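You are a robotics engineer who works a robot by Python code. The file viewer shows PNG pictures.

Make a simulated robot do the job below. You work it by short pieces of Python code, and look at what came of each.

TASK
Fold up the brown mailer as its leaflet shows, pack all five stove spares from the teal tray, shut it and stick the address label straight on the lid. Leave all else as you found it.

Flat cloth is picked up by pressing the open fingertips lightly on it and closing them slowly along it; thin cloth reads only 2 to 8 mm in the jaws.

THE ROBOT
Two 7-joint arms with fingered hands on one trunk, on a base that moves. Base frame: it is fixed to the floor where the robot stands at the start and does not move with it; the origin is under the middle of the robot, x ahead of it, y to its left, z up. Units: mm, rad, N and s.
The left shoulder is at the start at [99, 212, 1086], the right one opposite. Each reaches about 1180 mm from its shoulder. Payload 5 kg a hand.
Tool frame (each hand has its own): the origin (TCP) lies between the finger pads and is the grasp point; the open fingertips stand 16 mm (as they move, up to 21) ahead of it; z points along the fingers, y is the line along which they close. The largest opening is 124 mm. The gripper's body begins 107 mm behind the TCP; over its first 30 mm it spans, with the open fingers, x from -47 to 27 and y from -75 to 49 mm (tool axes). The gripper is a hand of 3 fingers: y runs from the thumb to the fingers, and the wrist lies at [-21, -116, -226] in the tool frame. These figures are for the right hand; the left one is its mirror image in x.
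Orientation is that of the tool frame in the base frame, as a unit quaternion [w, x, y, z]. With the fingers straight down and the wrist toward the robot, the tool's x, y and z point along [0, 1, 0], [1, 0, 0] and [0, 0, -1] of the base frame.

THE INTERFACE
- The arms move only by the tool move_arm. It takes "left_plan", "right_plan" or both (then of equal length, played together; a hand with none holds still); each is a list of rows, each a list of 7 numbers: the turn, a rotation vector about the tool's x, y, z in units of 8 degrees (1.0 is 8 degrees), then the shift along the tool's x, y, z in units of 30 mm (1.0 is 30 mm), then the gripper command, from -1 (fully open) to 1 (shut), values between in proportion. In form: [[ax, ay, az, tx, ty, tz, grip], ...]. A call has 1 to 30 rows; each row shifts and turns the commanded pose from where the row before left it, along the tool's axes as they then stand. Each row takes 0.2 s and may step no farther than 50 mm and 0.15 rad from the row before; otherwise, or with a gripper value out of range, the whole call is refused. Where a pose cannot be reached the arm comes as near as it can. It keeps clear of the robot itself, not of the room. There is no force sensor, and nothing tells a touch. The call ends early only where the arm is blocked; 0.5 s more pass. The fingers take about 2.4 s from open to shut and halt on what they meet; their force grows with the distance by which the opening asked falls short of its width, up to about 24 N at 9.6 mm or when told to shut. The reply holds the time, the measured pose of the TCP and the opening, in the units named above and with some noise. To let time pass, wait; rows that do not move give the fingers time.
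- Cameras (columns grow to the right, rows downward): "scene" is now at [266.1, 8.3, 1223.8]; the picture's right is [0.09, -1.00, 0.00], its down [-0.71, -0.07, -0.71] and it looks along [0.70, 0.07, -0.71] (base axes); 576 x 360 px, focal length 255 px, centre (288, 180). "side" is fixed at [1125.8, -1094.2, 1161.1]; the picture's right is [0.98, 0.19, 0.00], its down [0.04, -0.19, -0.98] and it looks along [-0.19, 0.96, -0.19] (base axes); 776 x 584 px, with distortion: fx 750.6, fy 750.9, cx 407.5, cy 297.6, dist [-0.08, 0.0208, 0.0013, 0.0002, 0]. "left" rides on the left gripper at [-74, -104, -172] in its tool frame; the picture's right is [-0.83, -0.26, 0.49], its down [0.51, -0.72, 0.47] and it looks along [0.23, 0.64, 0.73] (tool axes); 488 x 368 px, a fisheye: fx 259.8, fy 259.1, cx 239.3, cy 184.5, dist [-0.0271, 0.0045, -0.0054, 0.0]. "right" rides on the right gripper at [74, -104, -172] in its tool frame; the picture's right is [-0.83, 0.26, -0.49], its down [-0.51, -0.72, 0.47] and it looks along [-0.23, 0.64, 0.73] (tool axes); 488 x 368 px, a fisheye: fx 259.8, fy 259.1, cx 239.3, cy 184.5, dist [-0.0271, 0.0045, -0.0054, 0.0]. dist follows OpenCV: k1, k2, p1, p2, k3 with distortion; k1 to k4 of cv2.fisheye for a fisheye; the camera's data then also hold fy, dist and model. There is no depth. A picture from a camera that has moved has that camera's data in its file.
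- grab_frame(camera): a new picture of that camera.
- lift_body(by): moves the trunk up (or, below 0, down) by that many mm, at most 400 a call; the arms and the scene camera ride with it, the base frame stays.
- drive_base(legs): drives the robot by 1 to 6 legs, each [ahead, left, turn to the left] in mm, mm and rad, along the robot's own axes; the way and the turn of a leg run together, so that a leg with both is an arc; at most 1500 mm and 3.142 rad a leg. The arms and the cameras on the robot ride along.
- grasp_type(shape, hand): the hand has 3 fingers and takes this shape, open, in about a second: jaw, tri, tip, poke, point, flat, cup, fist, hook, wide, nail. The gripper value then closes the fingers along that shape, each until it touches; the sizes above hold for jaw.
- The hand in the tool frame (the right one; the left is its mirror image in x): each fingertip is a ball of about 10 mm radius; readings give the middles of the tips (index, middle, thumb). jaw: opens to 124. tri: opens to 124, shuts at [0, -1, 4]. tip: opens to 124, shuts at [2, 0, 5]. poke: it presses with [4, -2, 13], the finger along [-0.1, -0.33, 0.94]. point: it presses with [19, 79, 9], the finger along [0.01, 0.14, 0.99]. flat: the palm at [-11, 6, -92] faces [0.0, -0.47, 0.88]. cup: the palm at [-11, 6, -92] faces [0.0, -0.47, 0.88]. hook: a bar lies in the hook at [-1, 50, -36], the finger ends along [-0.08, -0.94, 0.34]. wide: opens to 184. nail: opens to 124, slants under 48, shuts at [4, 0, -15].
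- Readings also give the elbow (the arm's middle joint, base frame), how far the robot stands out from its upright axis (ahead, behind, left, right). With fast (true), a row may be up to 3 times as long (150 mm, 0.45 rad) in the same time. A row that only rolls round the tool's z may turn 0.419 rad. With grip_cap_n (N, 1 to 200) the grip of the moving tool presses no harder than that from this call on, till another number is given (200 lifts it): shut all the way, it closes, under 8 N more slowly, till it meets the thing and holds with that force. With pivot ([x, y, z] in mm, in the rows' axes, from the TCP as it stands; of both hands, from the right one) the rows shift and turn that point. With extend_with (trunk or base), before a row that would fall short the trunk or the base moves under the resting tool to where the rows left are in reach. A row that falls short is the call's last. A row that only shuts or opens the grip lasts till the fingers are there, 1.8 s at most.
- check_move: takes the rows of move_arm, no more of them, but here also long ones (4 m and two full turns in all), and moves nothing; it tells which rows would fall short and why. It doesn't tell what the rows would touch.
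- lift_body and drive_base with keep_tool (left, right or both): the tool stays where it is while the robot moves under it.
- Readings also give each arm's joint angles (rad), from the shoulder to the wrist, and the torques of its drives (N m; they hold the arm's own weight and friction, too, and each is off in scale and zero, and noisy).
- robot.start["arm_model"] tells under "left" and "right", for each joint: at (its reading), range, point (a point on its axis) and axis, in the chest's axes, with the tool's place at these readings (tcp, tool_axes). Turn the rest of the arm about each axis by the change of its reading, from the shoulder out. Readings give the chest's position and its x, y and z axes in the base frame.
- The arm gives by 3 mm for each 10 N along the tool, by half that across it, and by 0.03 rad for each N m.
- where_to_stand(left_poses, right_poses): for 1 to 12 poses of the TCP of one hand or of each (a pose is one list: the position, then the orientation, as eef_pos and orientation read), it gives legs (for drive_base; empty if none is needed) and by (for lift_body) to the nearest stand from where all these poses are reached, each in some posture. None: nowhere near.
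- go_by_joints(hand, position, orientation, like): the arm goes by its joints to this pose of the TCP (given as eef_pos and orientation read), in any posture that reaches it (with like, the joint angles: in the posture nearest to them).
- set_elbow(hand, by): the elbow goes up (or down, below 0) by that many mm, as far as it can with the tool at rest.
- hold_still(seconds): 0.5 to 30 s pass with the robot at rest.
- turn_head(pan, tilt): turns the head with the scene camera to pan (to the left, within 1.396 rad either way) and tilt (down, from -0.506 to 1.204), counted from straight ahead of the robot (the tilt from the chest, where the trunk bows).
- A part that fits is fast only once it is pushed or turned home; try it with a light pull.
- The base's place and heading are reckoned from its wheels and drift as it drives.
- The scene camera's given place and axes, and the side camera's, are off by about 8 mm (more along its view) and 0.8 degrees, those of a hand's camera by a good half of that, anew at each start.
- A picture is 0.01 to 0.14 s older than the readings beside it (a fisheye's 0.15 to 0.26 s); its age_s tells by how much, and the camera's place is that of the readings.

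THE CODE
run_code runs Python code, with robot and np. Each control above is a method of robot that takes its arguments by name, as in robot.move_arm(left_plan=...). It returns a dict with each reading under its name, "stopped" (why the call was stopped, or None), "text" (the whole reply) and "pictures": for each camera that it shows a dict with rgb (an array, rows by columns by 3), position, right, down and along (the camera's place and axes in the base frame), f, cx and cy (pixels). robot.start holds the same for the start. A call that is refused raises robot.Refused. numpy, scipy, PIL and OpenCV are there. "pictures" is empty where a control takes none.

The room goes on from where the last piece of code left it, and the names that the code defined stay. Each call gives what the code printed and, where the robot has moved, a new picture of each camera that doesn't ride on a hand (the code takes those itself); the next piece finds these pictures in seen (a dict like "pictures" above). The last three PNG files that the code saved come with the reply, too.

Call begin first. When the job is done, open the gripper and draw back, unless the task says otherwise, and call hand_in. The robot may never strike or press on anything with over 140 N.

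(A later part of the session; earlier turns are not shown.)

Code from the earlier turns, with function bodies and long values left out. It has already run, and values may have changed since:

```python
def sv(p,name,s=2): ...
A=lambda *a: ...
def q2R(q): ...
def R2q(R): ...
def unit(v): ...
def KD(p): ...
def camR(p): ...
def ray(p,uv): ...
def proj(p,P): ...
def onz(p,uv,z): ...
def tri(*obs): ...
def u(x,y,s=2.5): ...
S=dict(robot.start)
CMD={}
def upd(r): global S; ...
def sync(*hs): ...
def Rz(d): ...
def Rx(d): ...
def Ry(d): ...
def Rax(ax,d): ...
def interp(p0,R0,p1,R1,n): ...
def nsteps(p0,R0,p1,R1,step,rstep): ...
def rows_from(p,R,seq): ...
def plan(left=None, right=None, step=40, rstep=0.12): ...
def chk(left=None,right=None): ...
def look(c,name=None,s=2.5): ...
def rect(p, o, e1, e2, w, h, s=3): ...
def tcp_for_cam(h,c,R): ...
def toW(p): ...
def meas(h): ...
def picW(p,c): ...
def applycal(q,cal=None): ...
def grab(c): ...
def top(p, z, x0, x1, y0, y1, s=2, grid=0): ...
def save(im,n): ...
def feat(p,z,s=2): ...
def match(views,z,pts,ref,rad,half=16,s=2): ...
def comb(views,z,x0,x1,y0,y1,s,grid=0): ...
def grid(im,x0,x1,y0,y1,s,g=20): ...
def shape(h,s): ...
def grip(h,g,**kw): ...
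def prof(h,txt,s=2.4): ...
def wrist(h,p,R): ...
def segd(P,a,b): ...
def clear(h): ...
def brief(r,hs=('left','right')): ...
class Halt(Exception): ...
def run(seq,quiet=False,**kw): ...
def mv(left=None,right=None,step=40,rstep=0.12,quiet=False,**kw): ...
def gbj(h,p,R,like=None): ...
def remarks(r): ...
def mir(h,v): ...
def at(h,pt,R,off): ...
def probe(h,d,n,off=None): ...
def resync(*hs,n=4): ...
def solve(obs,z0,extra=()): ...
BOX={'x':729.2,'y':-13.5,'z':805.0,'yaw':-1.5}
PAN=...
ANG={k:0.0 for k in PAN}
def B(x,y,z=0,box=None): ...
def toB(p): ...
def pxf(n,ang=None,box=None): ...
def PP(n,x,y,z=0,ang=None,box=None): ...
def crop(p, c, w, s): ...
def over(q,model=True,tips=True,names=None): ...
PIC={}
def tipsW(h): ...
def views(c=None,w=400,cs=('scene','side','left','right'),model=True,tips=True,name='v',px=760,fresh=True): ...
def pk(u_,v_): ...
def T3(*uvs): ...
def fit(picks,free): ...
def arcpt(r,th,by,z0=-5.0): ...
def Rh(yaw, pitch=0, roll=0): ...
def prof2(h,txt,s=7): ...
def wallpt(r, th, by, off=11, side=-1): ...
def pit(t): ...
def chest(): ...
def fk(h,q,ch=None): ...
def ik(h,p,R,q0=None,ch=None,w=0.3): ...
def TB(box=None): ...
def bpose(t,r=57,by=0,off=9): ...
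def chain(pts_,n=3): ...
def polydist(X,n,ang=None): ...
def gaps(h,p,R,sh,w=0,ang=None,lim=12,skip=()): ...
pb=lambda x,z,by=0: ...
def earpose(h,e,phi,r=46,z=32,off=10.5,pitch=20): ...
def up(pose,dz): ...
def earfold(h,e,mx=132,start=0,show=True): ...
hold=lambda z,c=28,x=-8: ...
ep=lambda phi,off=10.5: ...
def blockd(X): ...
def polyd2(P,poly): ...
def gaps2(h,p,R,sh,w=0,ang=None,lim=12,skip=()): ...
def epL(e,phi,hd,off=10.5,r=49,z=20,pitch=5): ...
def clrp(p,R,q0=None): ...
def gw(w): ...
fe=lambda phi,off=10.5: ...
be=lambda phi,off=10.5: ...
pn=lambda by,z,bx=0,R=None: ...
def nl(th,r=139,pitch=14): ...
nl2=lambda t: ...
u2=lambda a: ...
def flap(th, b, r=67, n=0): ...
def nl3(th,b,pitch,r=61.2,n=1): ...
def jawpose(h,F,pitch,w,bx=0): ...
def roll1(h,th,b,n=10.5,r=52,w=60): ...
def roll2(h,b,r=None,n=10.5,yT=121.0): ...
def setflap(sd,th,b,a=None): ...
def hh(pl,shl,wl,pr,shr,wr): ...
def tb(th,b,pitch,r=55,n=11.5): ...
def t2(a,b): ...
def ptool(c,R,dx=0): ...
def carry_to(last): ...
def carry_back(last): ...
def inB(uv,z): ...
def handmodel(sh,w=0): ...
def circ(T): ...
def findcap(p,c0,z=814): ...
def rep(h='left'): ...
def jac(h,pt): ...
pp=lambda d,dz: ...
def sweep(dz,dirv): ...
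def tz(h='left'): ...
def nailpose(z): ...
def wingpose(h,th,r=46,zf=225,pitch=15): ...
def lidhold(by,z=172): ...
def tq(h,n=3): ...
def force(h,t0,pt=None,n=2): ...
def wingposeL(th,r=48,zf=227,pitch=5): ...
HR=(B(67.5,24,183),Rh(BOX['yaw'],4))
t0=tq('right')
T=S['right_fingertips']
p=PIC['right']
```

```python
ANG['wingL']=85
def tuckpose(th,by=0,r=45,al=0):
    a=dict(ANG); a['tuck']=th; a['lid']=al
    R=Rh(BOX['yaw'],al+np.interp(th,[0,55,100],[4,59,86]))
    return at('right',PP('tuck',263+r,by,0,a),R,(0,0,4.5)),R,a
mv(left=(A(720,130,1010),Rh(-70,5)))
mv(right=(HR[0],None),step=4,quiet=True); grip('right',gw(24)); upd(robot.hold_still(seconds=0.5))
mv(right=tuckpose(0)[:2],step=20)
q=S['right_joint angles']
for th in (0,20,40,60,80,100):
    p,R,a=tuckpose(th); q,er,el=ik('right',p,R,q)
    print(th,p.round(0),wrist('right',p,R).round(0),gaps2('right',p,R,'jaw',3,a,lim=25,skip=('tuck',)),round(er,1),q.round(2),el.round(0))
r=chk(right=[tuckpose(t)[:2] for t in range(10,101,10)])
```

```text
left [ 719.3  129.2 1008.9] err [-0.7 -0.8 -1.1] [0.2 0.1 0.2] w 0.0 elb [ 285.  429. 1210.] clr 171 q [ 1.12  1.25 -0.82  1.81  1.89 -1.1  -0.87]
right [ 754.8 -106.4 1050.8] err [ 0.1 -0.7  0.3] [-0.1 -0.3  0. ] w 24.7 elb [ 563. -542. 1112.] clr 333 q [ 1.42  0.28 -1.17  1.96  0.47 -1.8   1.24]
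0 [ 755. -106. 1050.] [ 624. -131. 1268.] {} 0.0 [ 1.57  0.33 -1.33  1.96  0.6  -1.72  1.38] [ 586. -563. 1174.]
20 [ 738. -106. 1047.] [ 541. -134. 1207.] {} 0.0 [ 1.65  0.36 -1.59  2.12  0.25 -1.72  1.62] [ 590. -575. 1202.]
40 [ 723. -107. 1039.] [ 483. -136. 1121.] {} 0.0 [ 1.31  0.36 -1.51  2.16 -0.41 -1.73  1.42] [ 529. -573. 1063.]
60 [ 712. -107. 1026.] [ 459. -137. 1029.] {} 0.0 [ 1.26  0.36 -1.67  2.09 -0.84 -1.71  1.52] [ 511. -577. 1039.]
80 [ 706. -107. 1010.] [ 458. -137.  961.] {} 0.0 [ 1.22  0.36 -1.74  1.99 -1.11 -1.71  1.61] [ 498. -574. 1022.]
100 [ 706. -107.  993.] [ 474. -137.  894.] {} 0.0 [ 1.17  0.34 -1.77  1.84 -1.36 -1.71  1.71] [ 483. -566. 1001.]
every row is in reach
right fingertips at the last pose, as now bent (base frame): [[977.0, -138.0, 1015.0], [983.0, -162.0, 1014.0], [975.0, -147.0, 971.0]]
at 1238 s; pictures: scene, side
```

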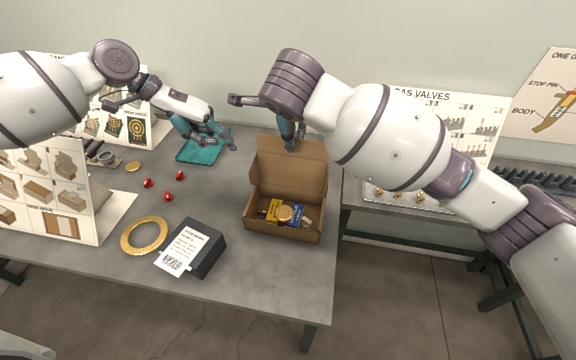

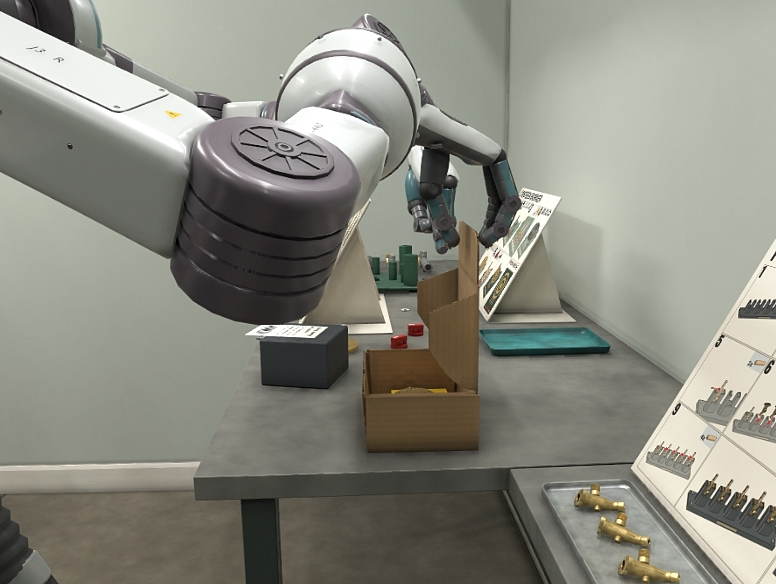

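```python
def tuckpose(th,by=0,r=45):
    a=dict(ANG); a['tuck']=th; al=-5*th/100; a['lid']=al
    R=Rh(BOX['yaw'],np.interp(th+al,[0,50,95],[4,56,78]))
    return at('right',PP('tuck',263+r,by,0,a),R,(0,0,4.5)),R,a
grip('right',gw(12),grip_cap_n=200); grip('right',1.0); upd(robot.hold_still(seconds=0.5)); print(S['right_gripper_width'],S['right_fingertips'])
mv(right=[tuckpose(t)[:2] for t in range(5,51,5)],step=5,rstep=0.05)
ANG.update(tuck=50,lid=-2.5)
views(B(30,0,150),400,name='v',cs=('left','side'))
```

```text
0.1 [[7.1, 7.5, 3.9], [-16.2, 9.5, 5.5], [-1.0, -9.8, 3.1]]
right [ 720.1 -107.2 1038.9] err [-3.6 -0.4  4.9] [ 0.1 -0.1  0.1] w 0.1 elb [ 539. -573. 1079.] clr 354 q [ 1.37  0.36 -1.66  2.14 -0.58 -1.75  1.53]
at 1245 s; pictures: scene, side, v.png
```

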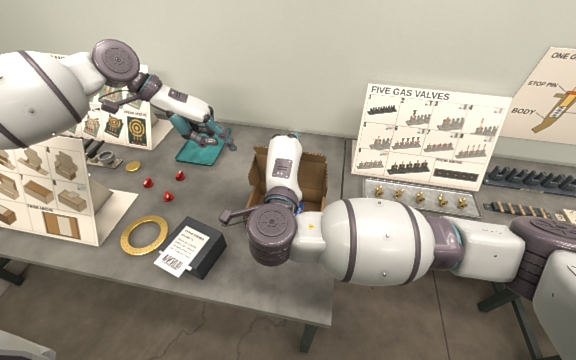

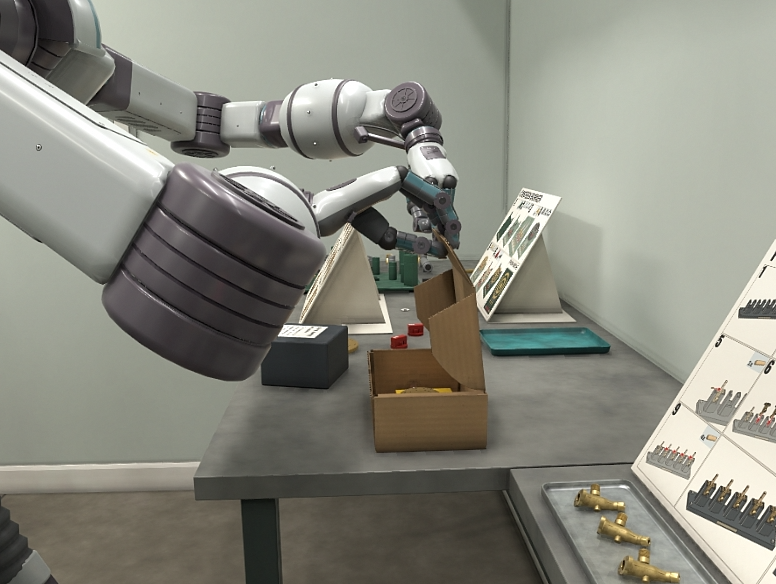

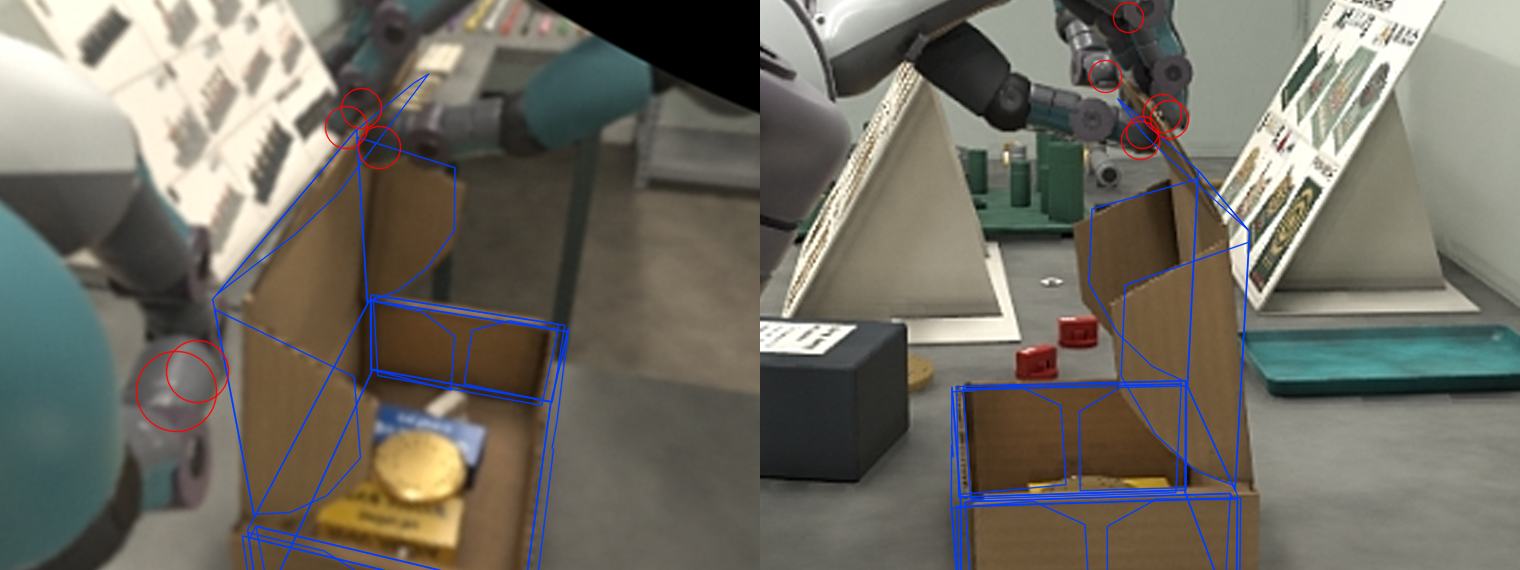

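```python
fit([('wingR',(238,-157),(1112,303)),('lid',(263,-97),(1228,234)),('back',(135,-105),(1256,490)),('wingL',(238,157),(1075,224)),('lid',(263,97),(1172,180)),
     ('wingL',(238,157),(376,398)),('lid',(263,97),(249,301)),('wingR',(238,-157),(465,183)),('front',(-136,-105),(563,330))],['x','yaw','lid'])
ANG['tuck']=25
views(B(30,0,150),400,name='v',cs=('left','side'),fresh=False)
T=tipsW('right'); print([toB(t).round(1) for t in T]); print(force('right',t0))
```

```text
{'x': 693.6, 'yaw': 2.7, 'lid': 5.6} res [1.5 1.5 3.1 0.5 5.3 1.  2.9 1.  4.8]
[array([ 37.5,  10.3, 239.3]), array([ 37.9, -15.6, 239.2]), array([ 24.8,  -0.2, 226.7])]
[ -3.1  -4.4 -15.6]
at 1246 s; pictures: scene, side, v.png
```

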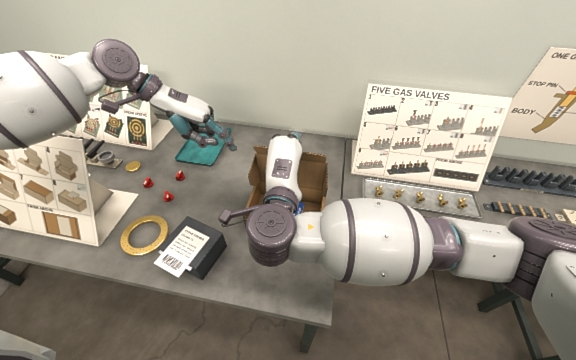

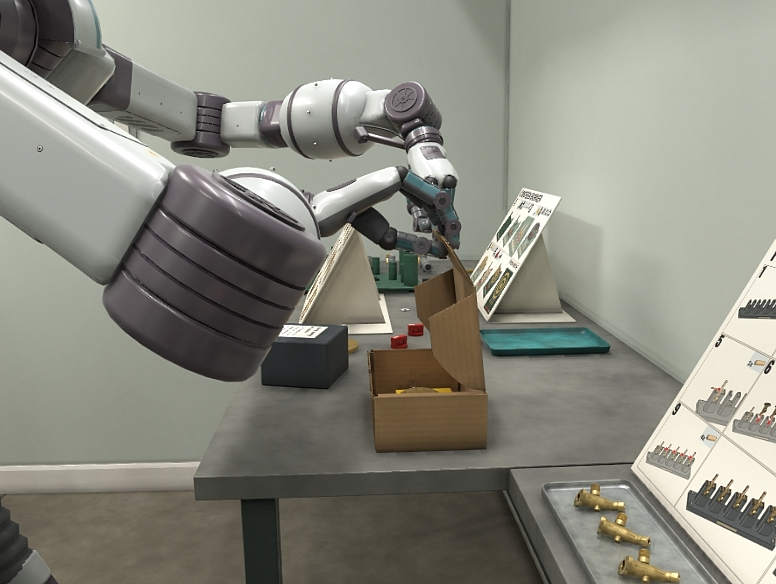

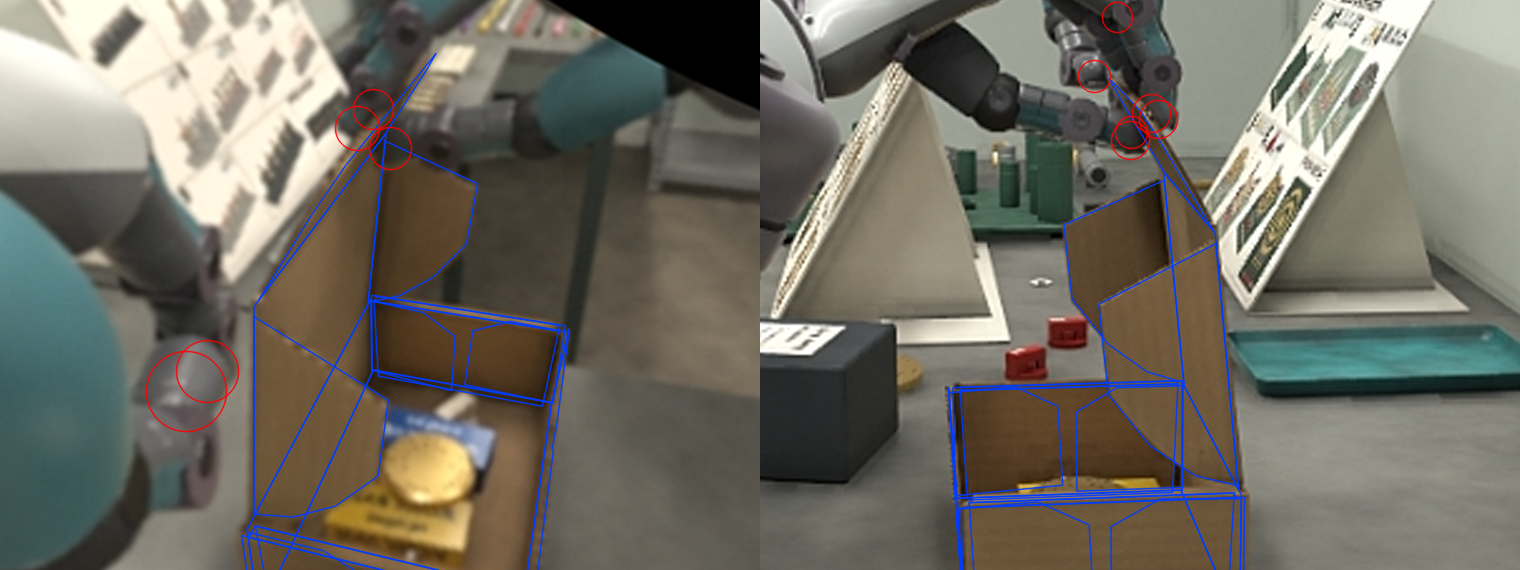

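```python
mv(right=[tuckpose(t)[:2] for t in range(55,76,5)],step=4,rstep=0.05)
ANG.update(tuck=75,lid=-3.7)
views(B(30,0,150),400,name='v',cs=('left','side'))
T=tipsW('right'); print([toB(t).round(1) for t in T],S['right_fingertips'])
```

```text
right [ 719.8 -106.2 1019.3] err [-2.4  0.5  2.3] [ 0.2 -0.3  0.3] w 0.1 elb [ 528. -576. 1060.] clr 347 q [ 1.33  0.36 -1.77  2.04 -0.89 -1.73  1.62]
[array([ 32.8,  11.7, 221.8]), array([ 33.8, -12.8, 220.6]), array([ 25. ,   1.8, 204.7])] [[11.1, 9.4, 3.1], [-13.4, 8.8, 4.4], [1.2, -9.3, 2.6]]
at 1248 s; pictures: scene, side, v.png
```

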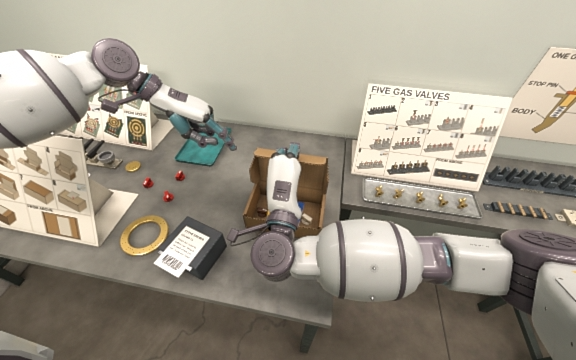

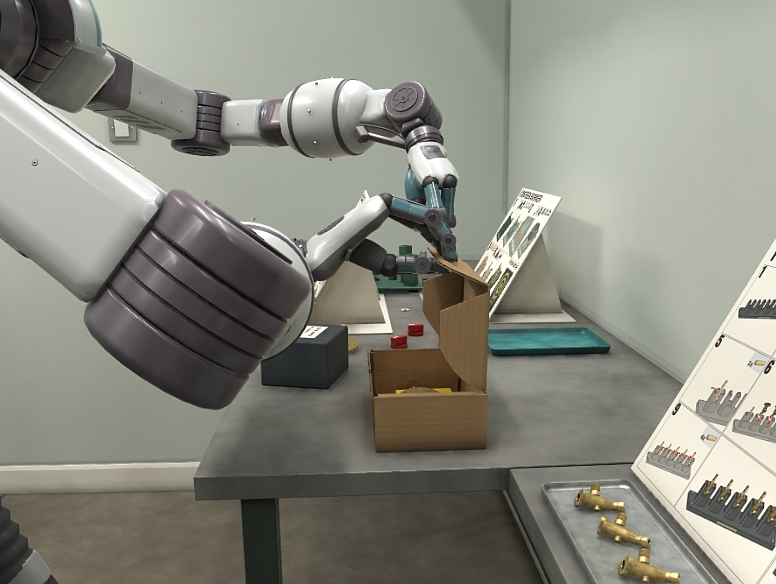

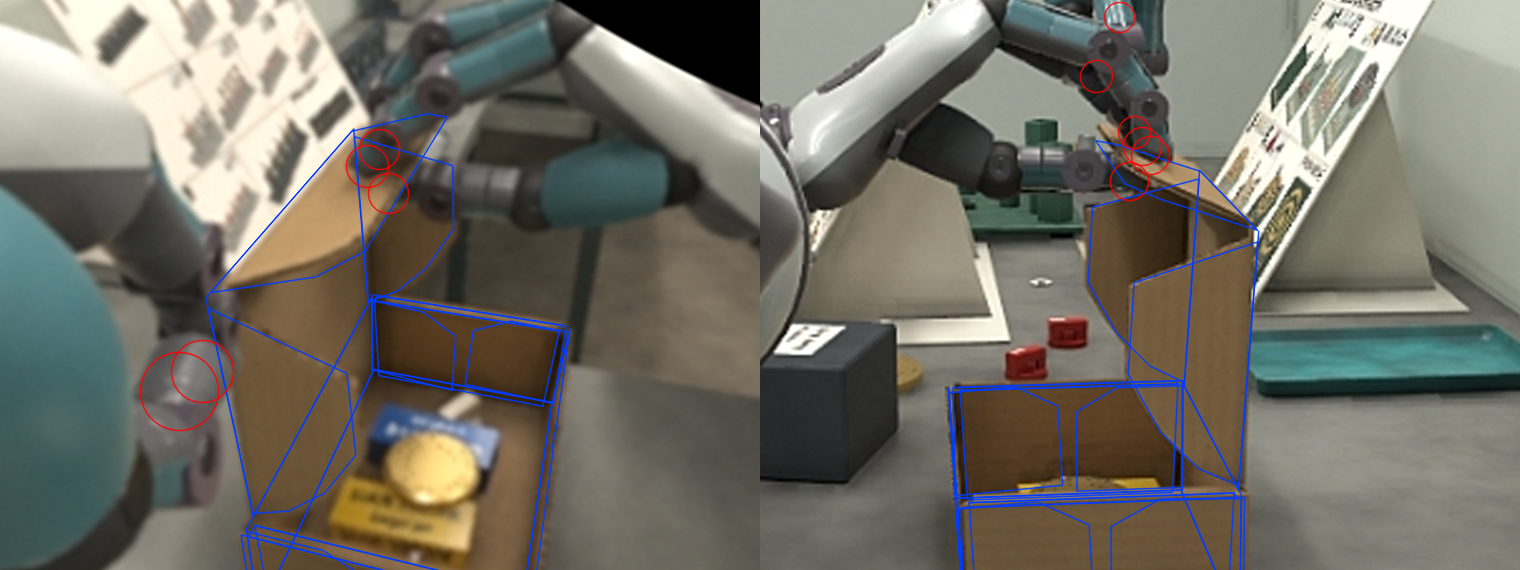

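```python
mv(right=[tuckpose(t)[:2] for t in range(80,106,5)],step=4,rstep=0.05)
ANG.update(tuck=100,lid=-4)
views(B(30,0,150),400,name='v',cs=('left','side'))
T=tipsW('right'); print([toB(t).round(1) for t in T],S['right_fingertips'])
```

```text
right [ 721.7 -107.8  997.3] err [-1.8 -1.2  3.5] [-0.1 -0.7  0.3] w 0.1 elb [ 510. -570. 1032.] clr 336 q [ 1.25  0.35 -1.8   1.9  -1.18 -1.71  1.7 ]
[array([ 33.6,   9.9, 198.9]), array([ 33.6, -15.1, 199.7]), array([ 30. ,   1.1, 182.2])] [[11.0, 7.6, 4.2], [-14.0, 8.3, 3.9], [2.3, -9.5, 3.9]]
at 1250 s; pictures: scene, side, v.png
```

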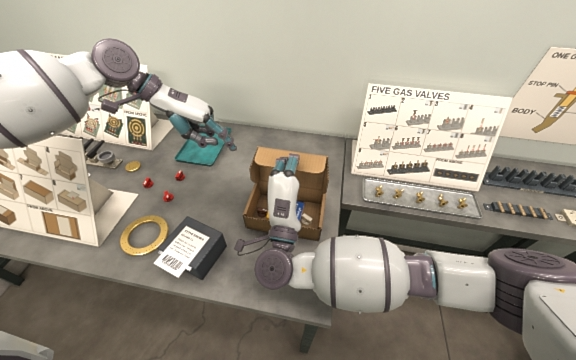

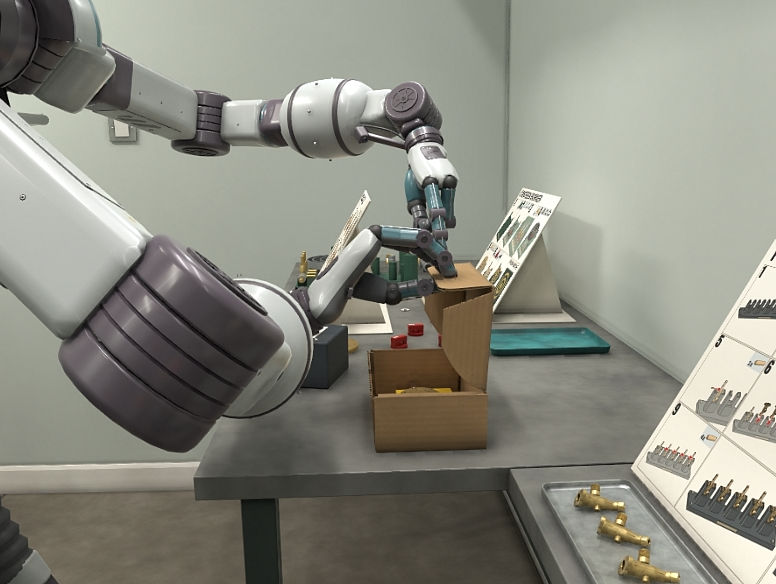

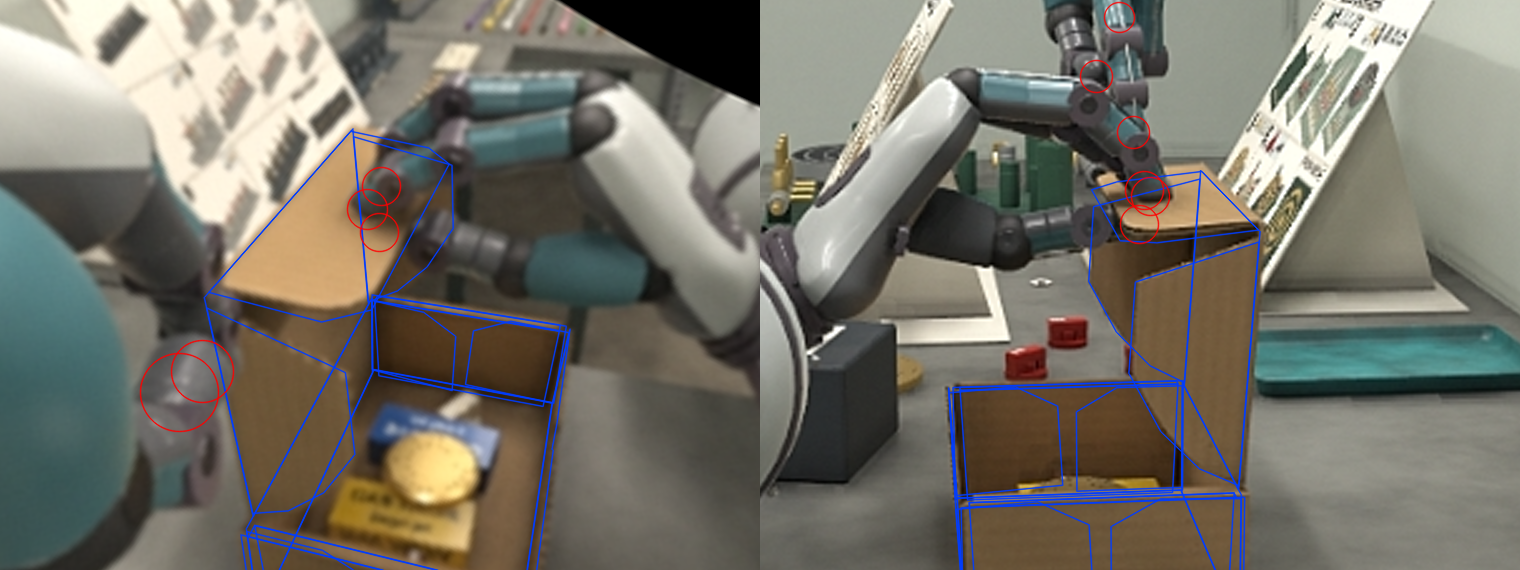

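```python
mv(right=[tuckpose(t)[:2] for t in (108,111)],step=4,rstep=0.05)
mv(right=[tuckpose(t)[:2] for t in range(105,69,-5)],step=5,rstep=0.05)
grip('right',gw(26)); upd(robot.hold_still(seconds=0.7))
p,R=CMD['right']
mv(right=[(p-R[:,2]*50,R),(p-R[:,2]*60+A(-10,-30,50),Rh(10,50))],step=15)
ANG.update(tuck=66,lid=0)
views(B(30,0,150),400,name='v')
```

```text
right [ 722.5 -107.9  994.3] err [-2.7 -1.4  5. ] [-0.2 -1.2  0.3] w 0.1 elb [ 504. -571. 1027.] clr 334 q [ 1.25  0.35 -1.8   1.89 -1.18 -1.71  1.71]
right [ 723.  -105.9 1020.7] err [-0.1  0.7  0. ] [-0.2 -0.4  0.1] w 0.1 elb [ 514. -584. 1043.] clr 345 q [ 1.28  0.37 -1.69  2.06 -0.88 -1.68  1.56]
right [ 657.7 -139.3 1098.6] err [-1.5 -0.1  1.7] [-0.1 -0.2 -0.2] w 28.0 elb [ 504. -625. 1055.] clr 416 q [ 1.28  0.48 -1.49  2.41 -0.52 -1.68  1.32]
at 1259 s; pictures: scene, side, v.png
```

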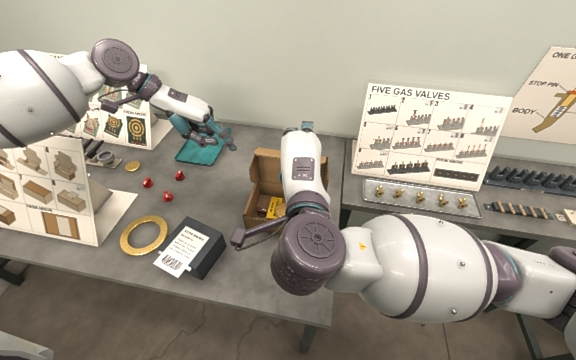

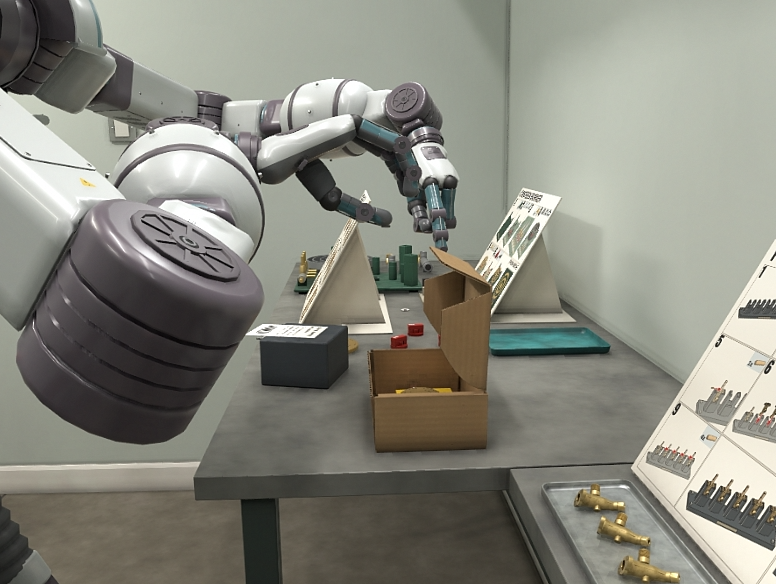

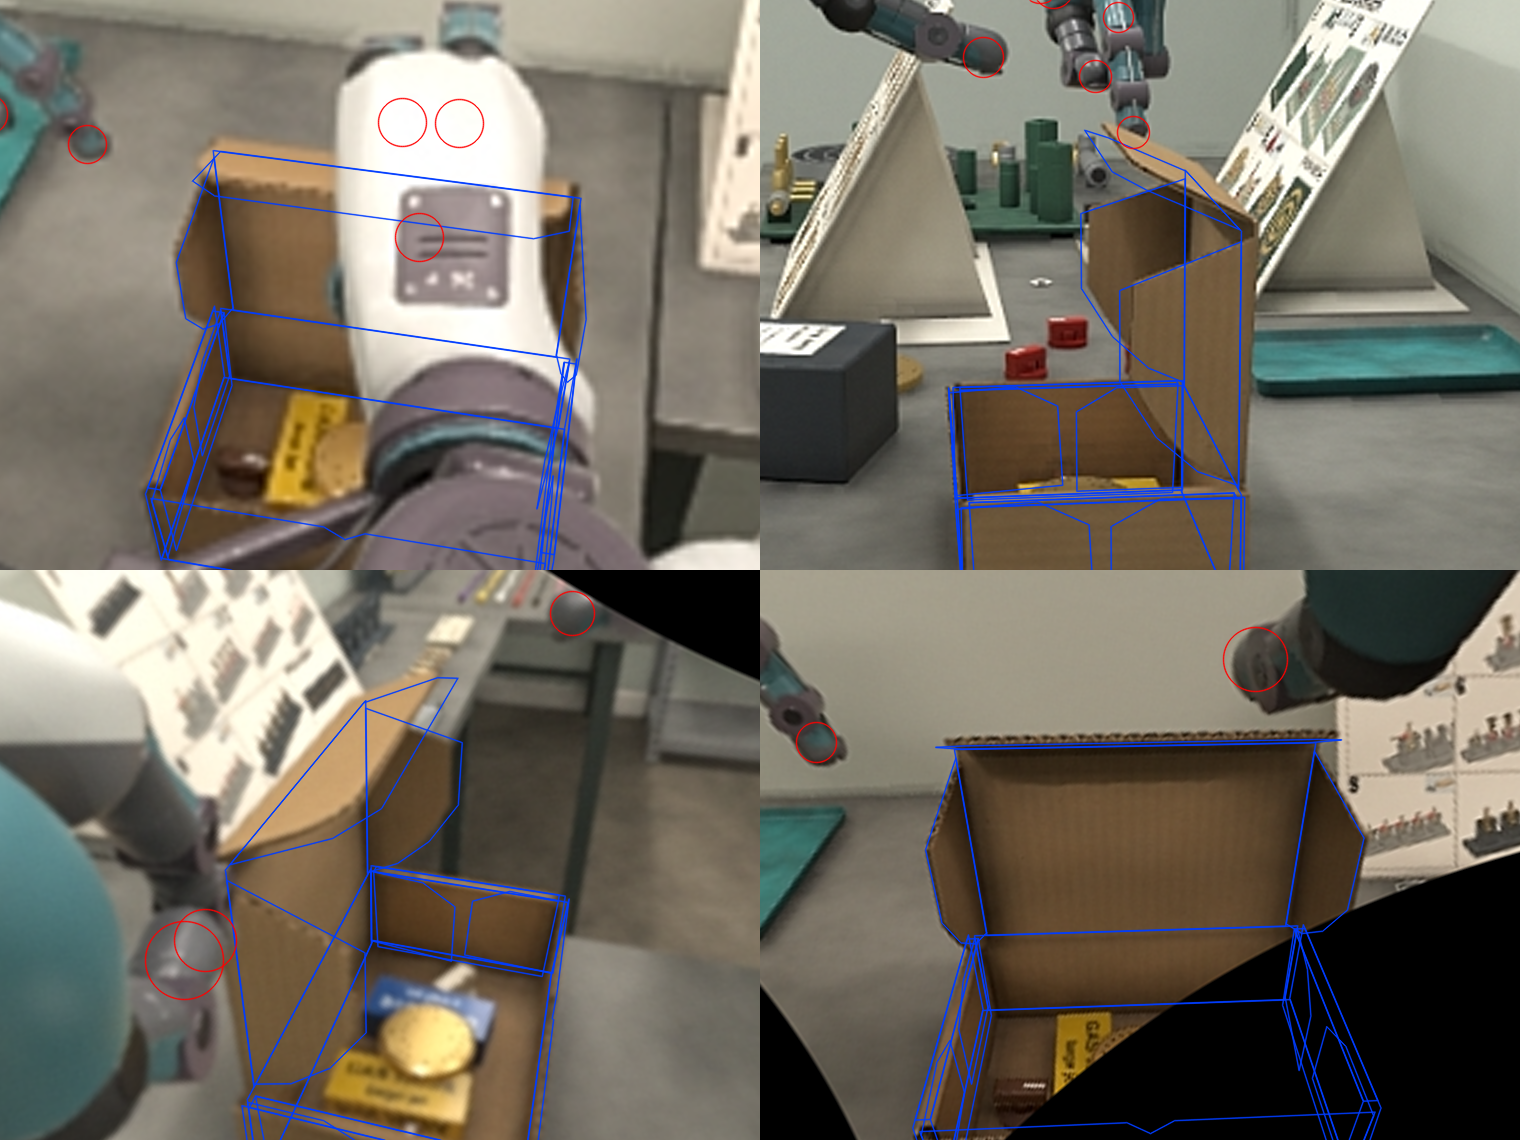

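```python
ANG.update(tuck=63,lid=-2)
mv(right=[(B(15,0,300),Rh(BOX['yaw'],5),-1.0)]); resync('right',n=2)
print(S['right_fingertips'])
views(B(30,0,130),400,name='v',model=False)
```

```text
right [ 707.6 -109.4 1103.5] err [-1.1 -2.2 -1.5] [-0.2 -0.2 -0.1] w 79.5 elb [ 564. -516. 1090.] clr 389 q [ 1.38  0.22 -1.05  2.09  0.43 -1.99  1.18]
resync right [-0.8 -2.  -1.8]
[[9.2, 70.9, 3.6], [-16.2, 72.6, 4.2], [0.2, -71.0, 2.2]]
at 1263 s; pictures: scene, side, v.png
```

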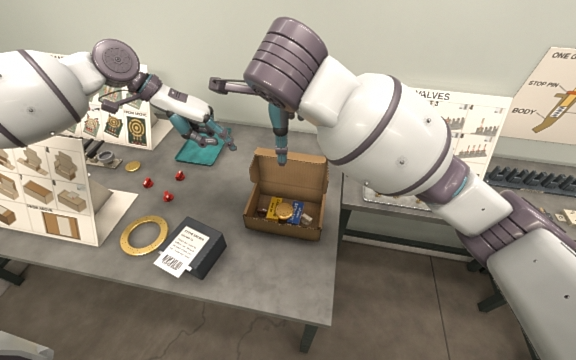

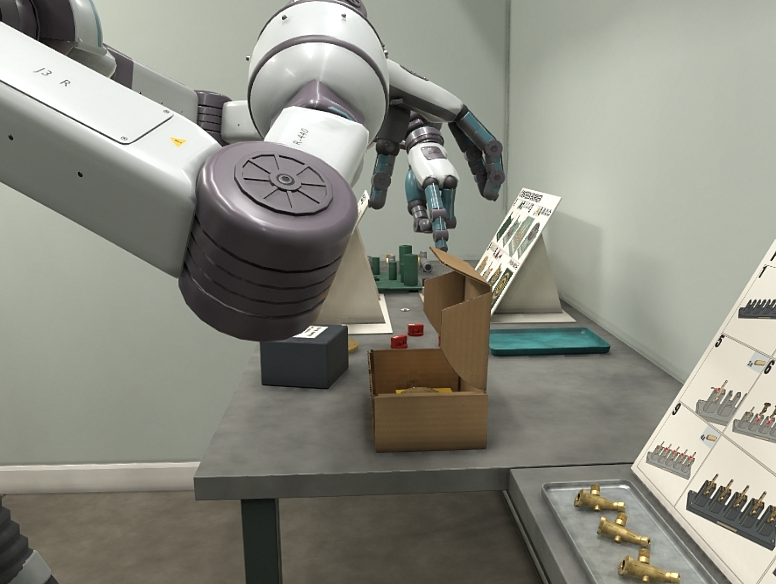

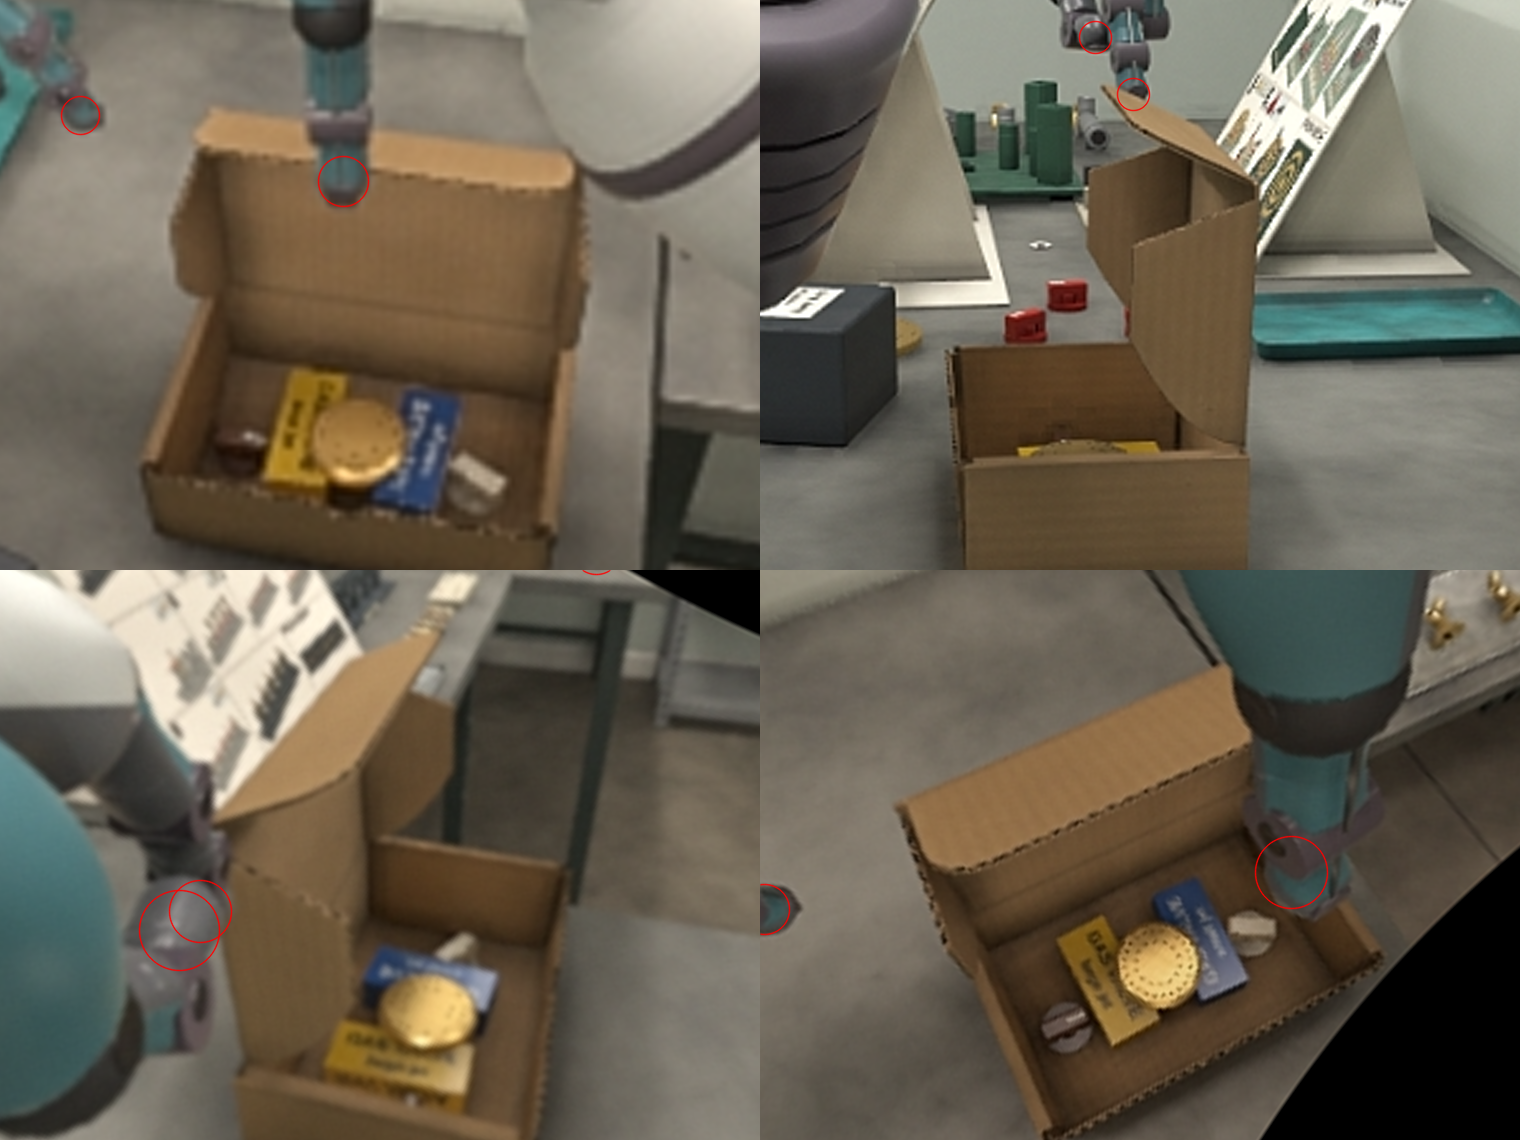

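```python
for n,pts in dict(lidR=[(572,154),(1257,185),(1228,667)],lidL=[(214,111),(217,821),(898,804)],frR=[(553,533),(963,463),(566,866),(1381,957)],frL=[(144,466),(949,349),(1047,1136)],bkR=[(1249,459),(574,350)],wR=[(1134,245),(452,708)],wL=[(1089,174),(349,923),(174,221)]).items():
    X,e=T3(*pts); print(n,toB(X).round(1),np.round(e,1))
for c in ('right','left'):
    pass
save(np.hstack([top(PIC['right'],805+69,600,790,-240,30,s=3,grid=20),top(PIC['scene'],805+69,600,790,-240,30,s=3,grid=20)]),'t')
print(BOX)
```

```text
lidR [ 77.7 -80.9 193.5] [8.8 3.4 9.2]
lidL [ 69.3  94.7 202.1] [0.7 0.4 0.9]
frR [ -66.7 -106.4   70.2] [1.2 0.7 1.9 2. ]
frL [-68.  106.1  70.9] [2.1 2.1 0.7]
bkR [  66.4 -106.3   63.9] [5.6 5.6]
wR [ 14.9 -99.7 172.6] [0.9 0.9]
wL [ 13.5 103.5 172.1] [1.2 1.3 2.4]
{'x': 693.6358914243641, 'y': -108, 'z': 805, 'yaw': 2.7313507338446588, 'pitch': 0, 'roll': 0}
at 1263 s; pictures: t.png
```

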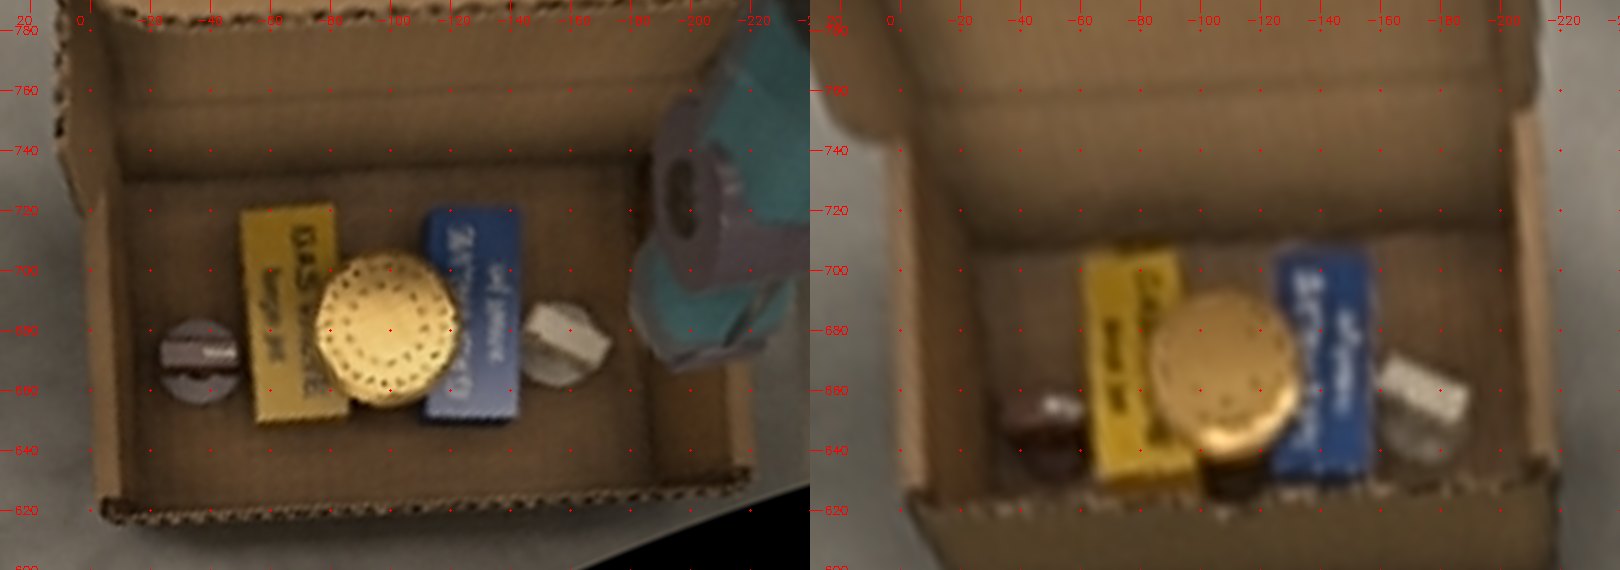

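```python
PAN['lid']=('back',(135,0),(0,-1),[(135,-97),(265,-97),(265,97),(135,97)])
PAN['tuck']=('lid',(265,0),(0,-1),[(265,-93),(312,-93),(328,-77),(328,77),(312,93),(265,93)])
BOX.update(x=694,y=-107.5); ANG.update(wingL=85,wingR=83,front=88)
def lidpush(al,s=105,pitch=6,w=124):
    a=dict(ANG); a['lid']=al; R=Rh(BOX['yaw'],pitch)
    return at('right',PP('lid',135+s,0,-np.interp(al,[0,50],[11,13.5]),a),R,(-3.5,w/2+9.5,4)),R,a
for al in (-8,0,15,30,45,52):
    p,R,a=lidpush(al); a['lid']=max(al,-2); print(al,toB(p).round(0),gaps2('right',p,R,'jaw',124,a,lim=20))
p,R,a=lidpush(-9)
mv(right=[(p+A(0,0,90),R),(p,R)],step=20); resync('right',n=2)
mv(right=[lidpush(t)[:2] for t in range(-6,31,4)],step=6)
ANG['lid']=30
views(B(10,0,120),400,name='v')
```

```text
-8 [ 21.   3. 167.] {'index/lid': 8, 'index/tuck': 8, 'middle/lid': 8, 'middle/tuck': 8}
0 [  6.   3. 170.] {'index/lid': -2, 'index/tuck': -2, 'middle/lid': -2, 'middle/tuck': -2}
15 [-20.   3. 169.] {'index/lid': 2, 'index/tuck': 5, 'middle/lid': 2, 'middle/tuck': 5}
30 [-46.   3. 162.] {'index/lid': 3, 'index/tuck': 11, 'middle/lid': 3, 'middle/tuck': 11}
45 [-69.   3. 148.] {'index/lid': 4, 'index/tuck': 16, 'middle/lid': 4, 'middle/tuck': 16}
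52 [-79.   3. 140.] {'index/lid': 4, 'index/tuck': 17, 'middle/lid': 4, 'middle/tuck': 17}
right [ 717.8 -100.   973. ] err [1.2 2.9 1.5] [-0.1  0.3 -0.2] w 117.2 elb [ 520. -542. 1034.] clr 334 q [ 1.23  0.28 -1.18  2.02  0.26 -1.78  1.22]
resync right [1.  3.  1.5]
right [ 646.2 -108.   966. ] err [-1.5 -1.8 -0.7] [ 0.2 -0.2 -0.1] w 121.7 elb [ 503. -550. 1017.] clr 382 q [ 1.18  0.3  -1.24  2.17  0.21 -1.88  1.29]
at 1273 s; pictures: scene, side, v.png
```

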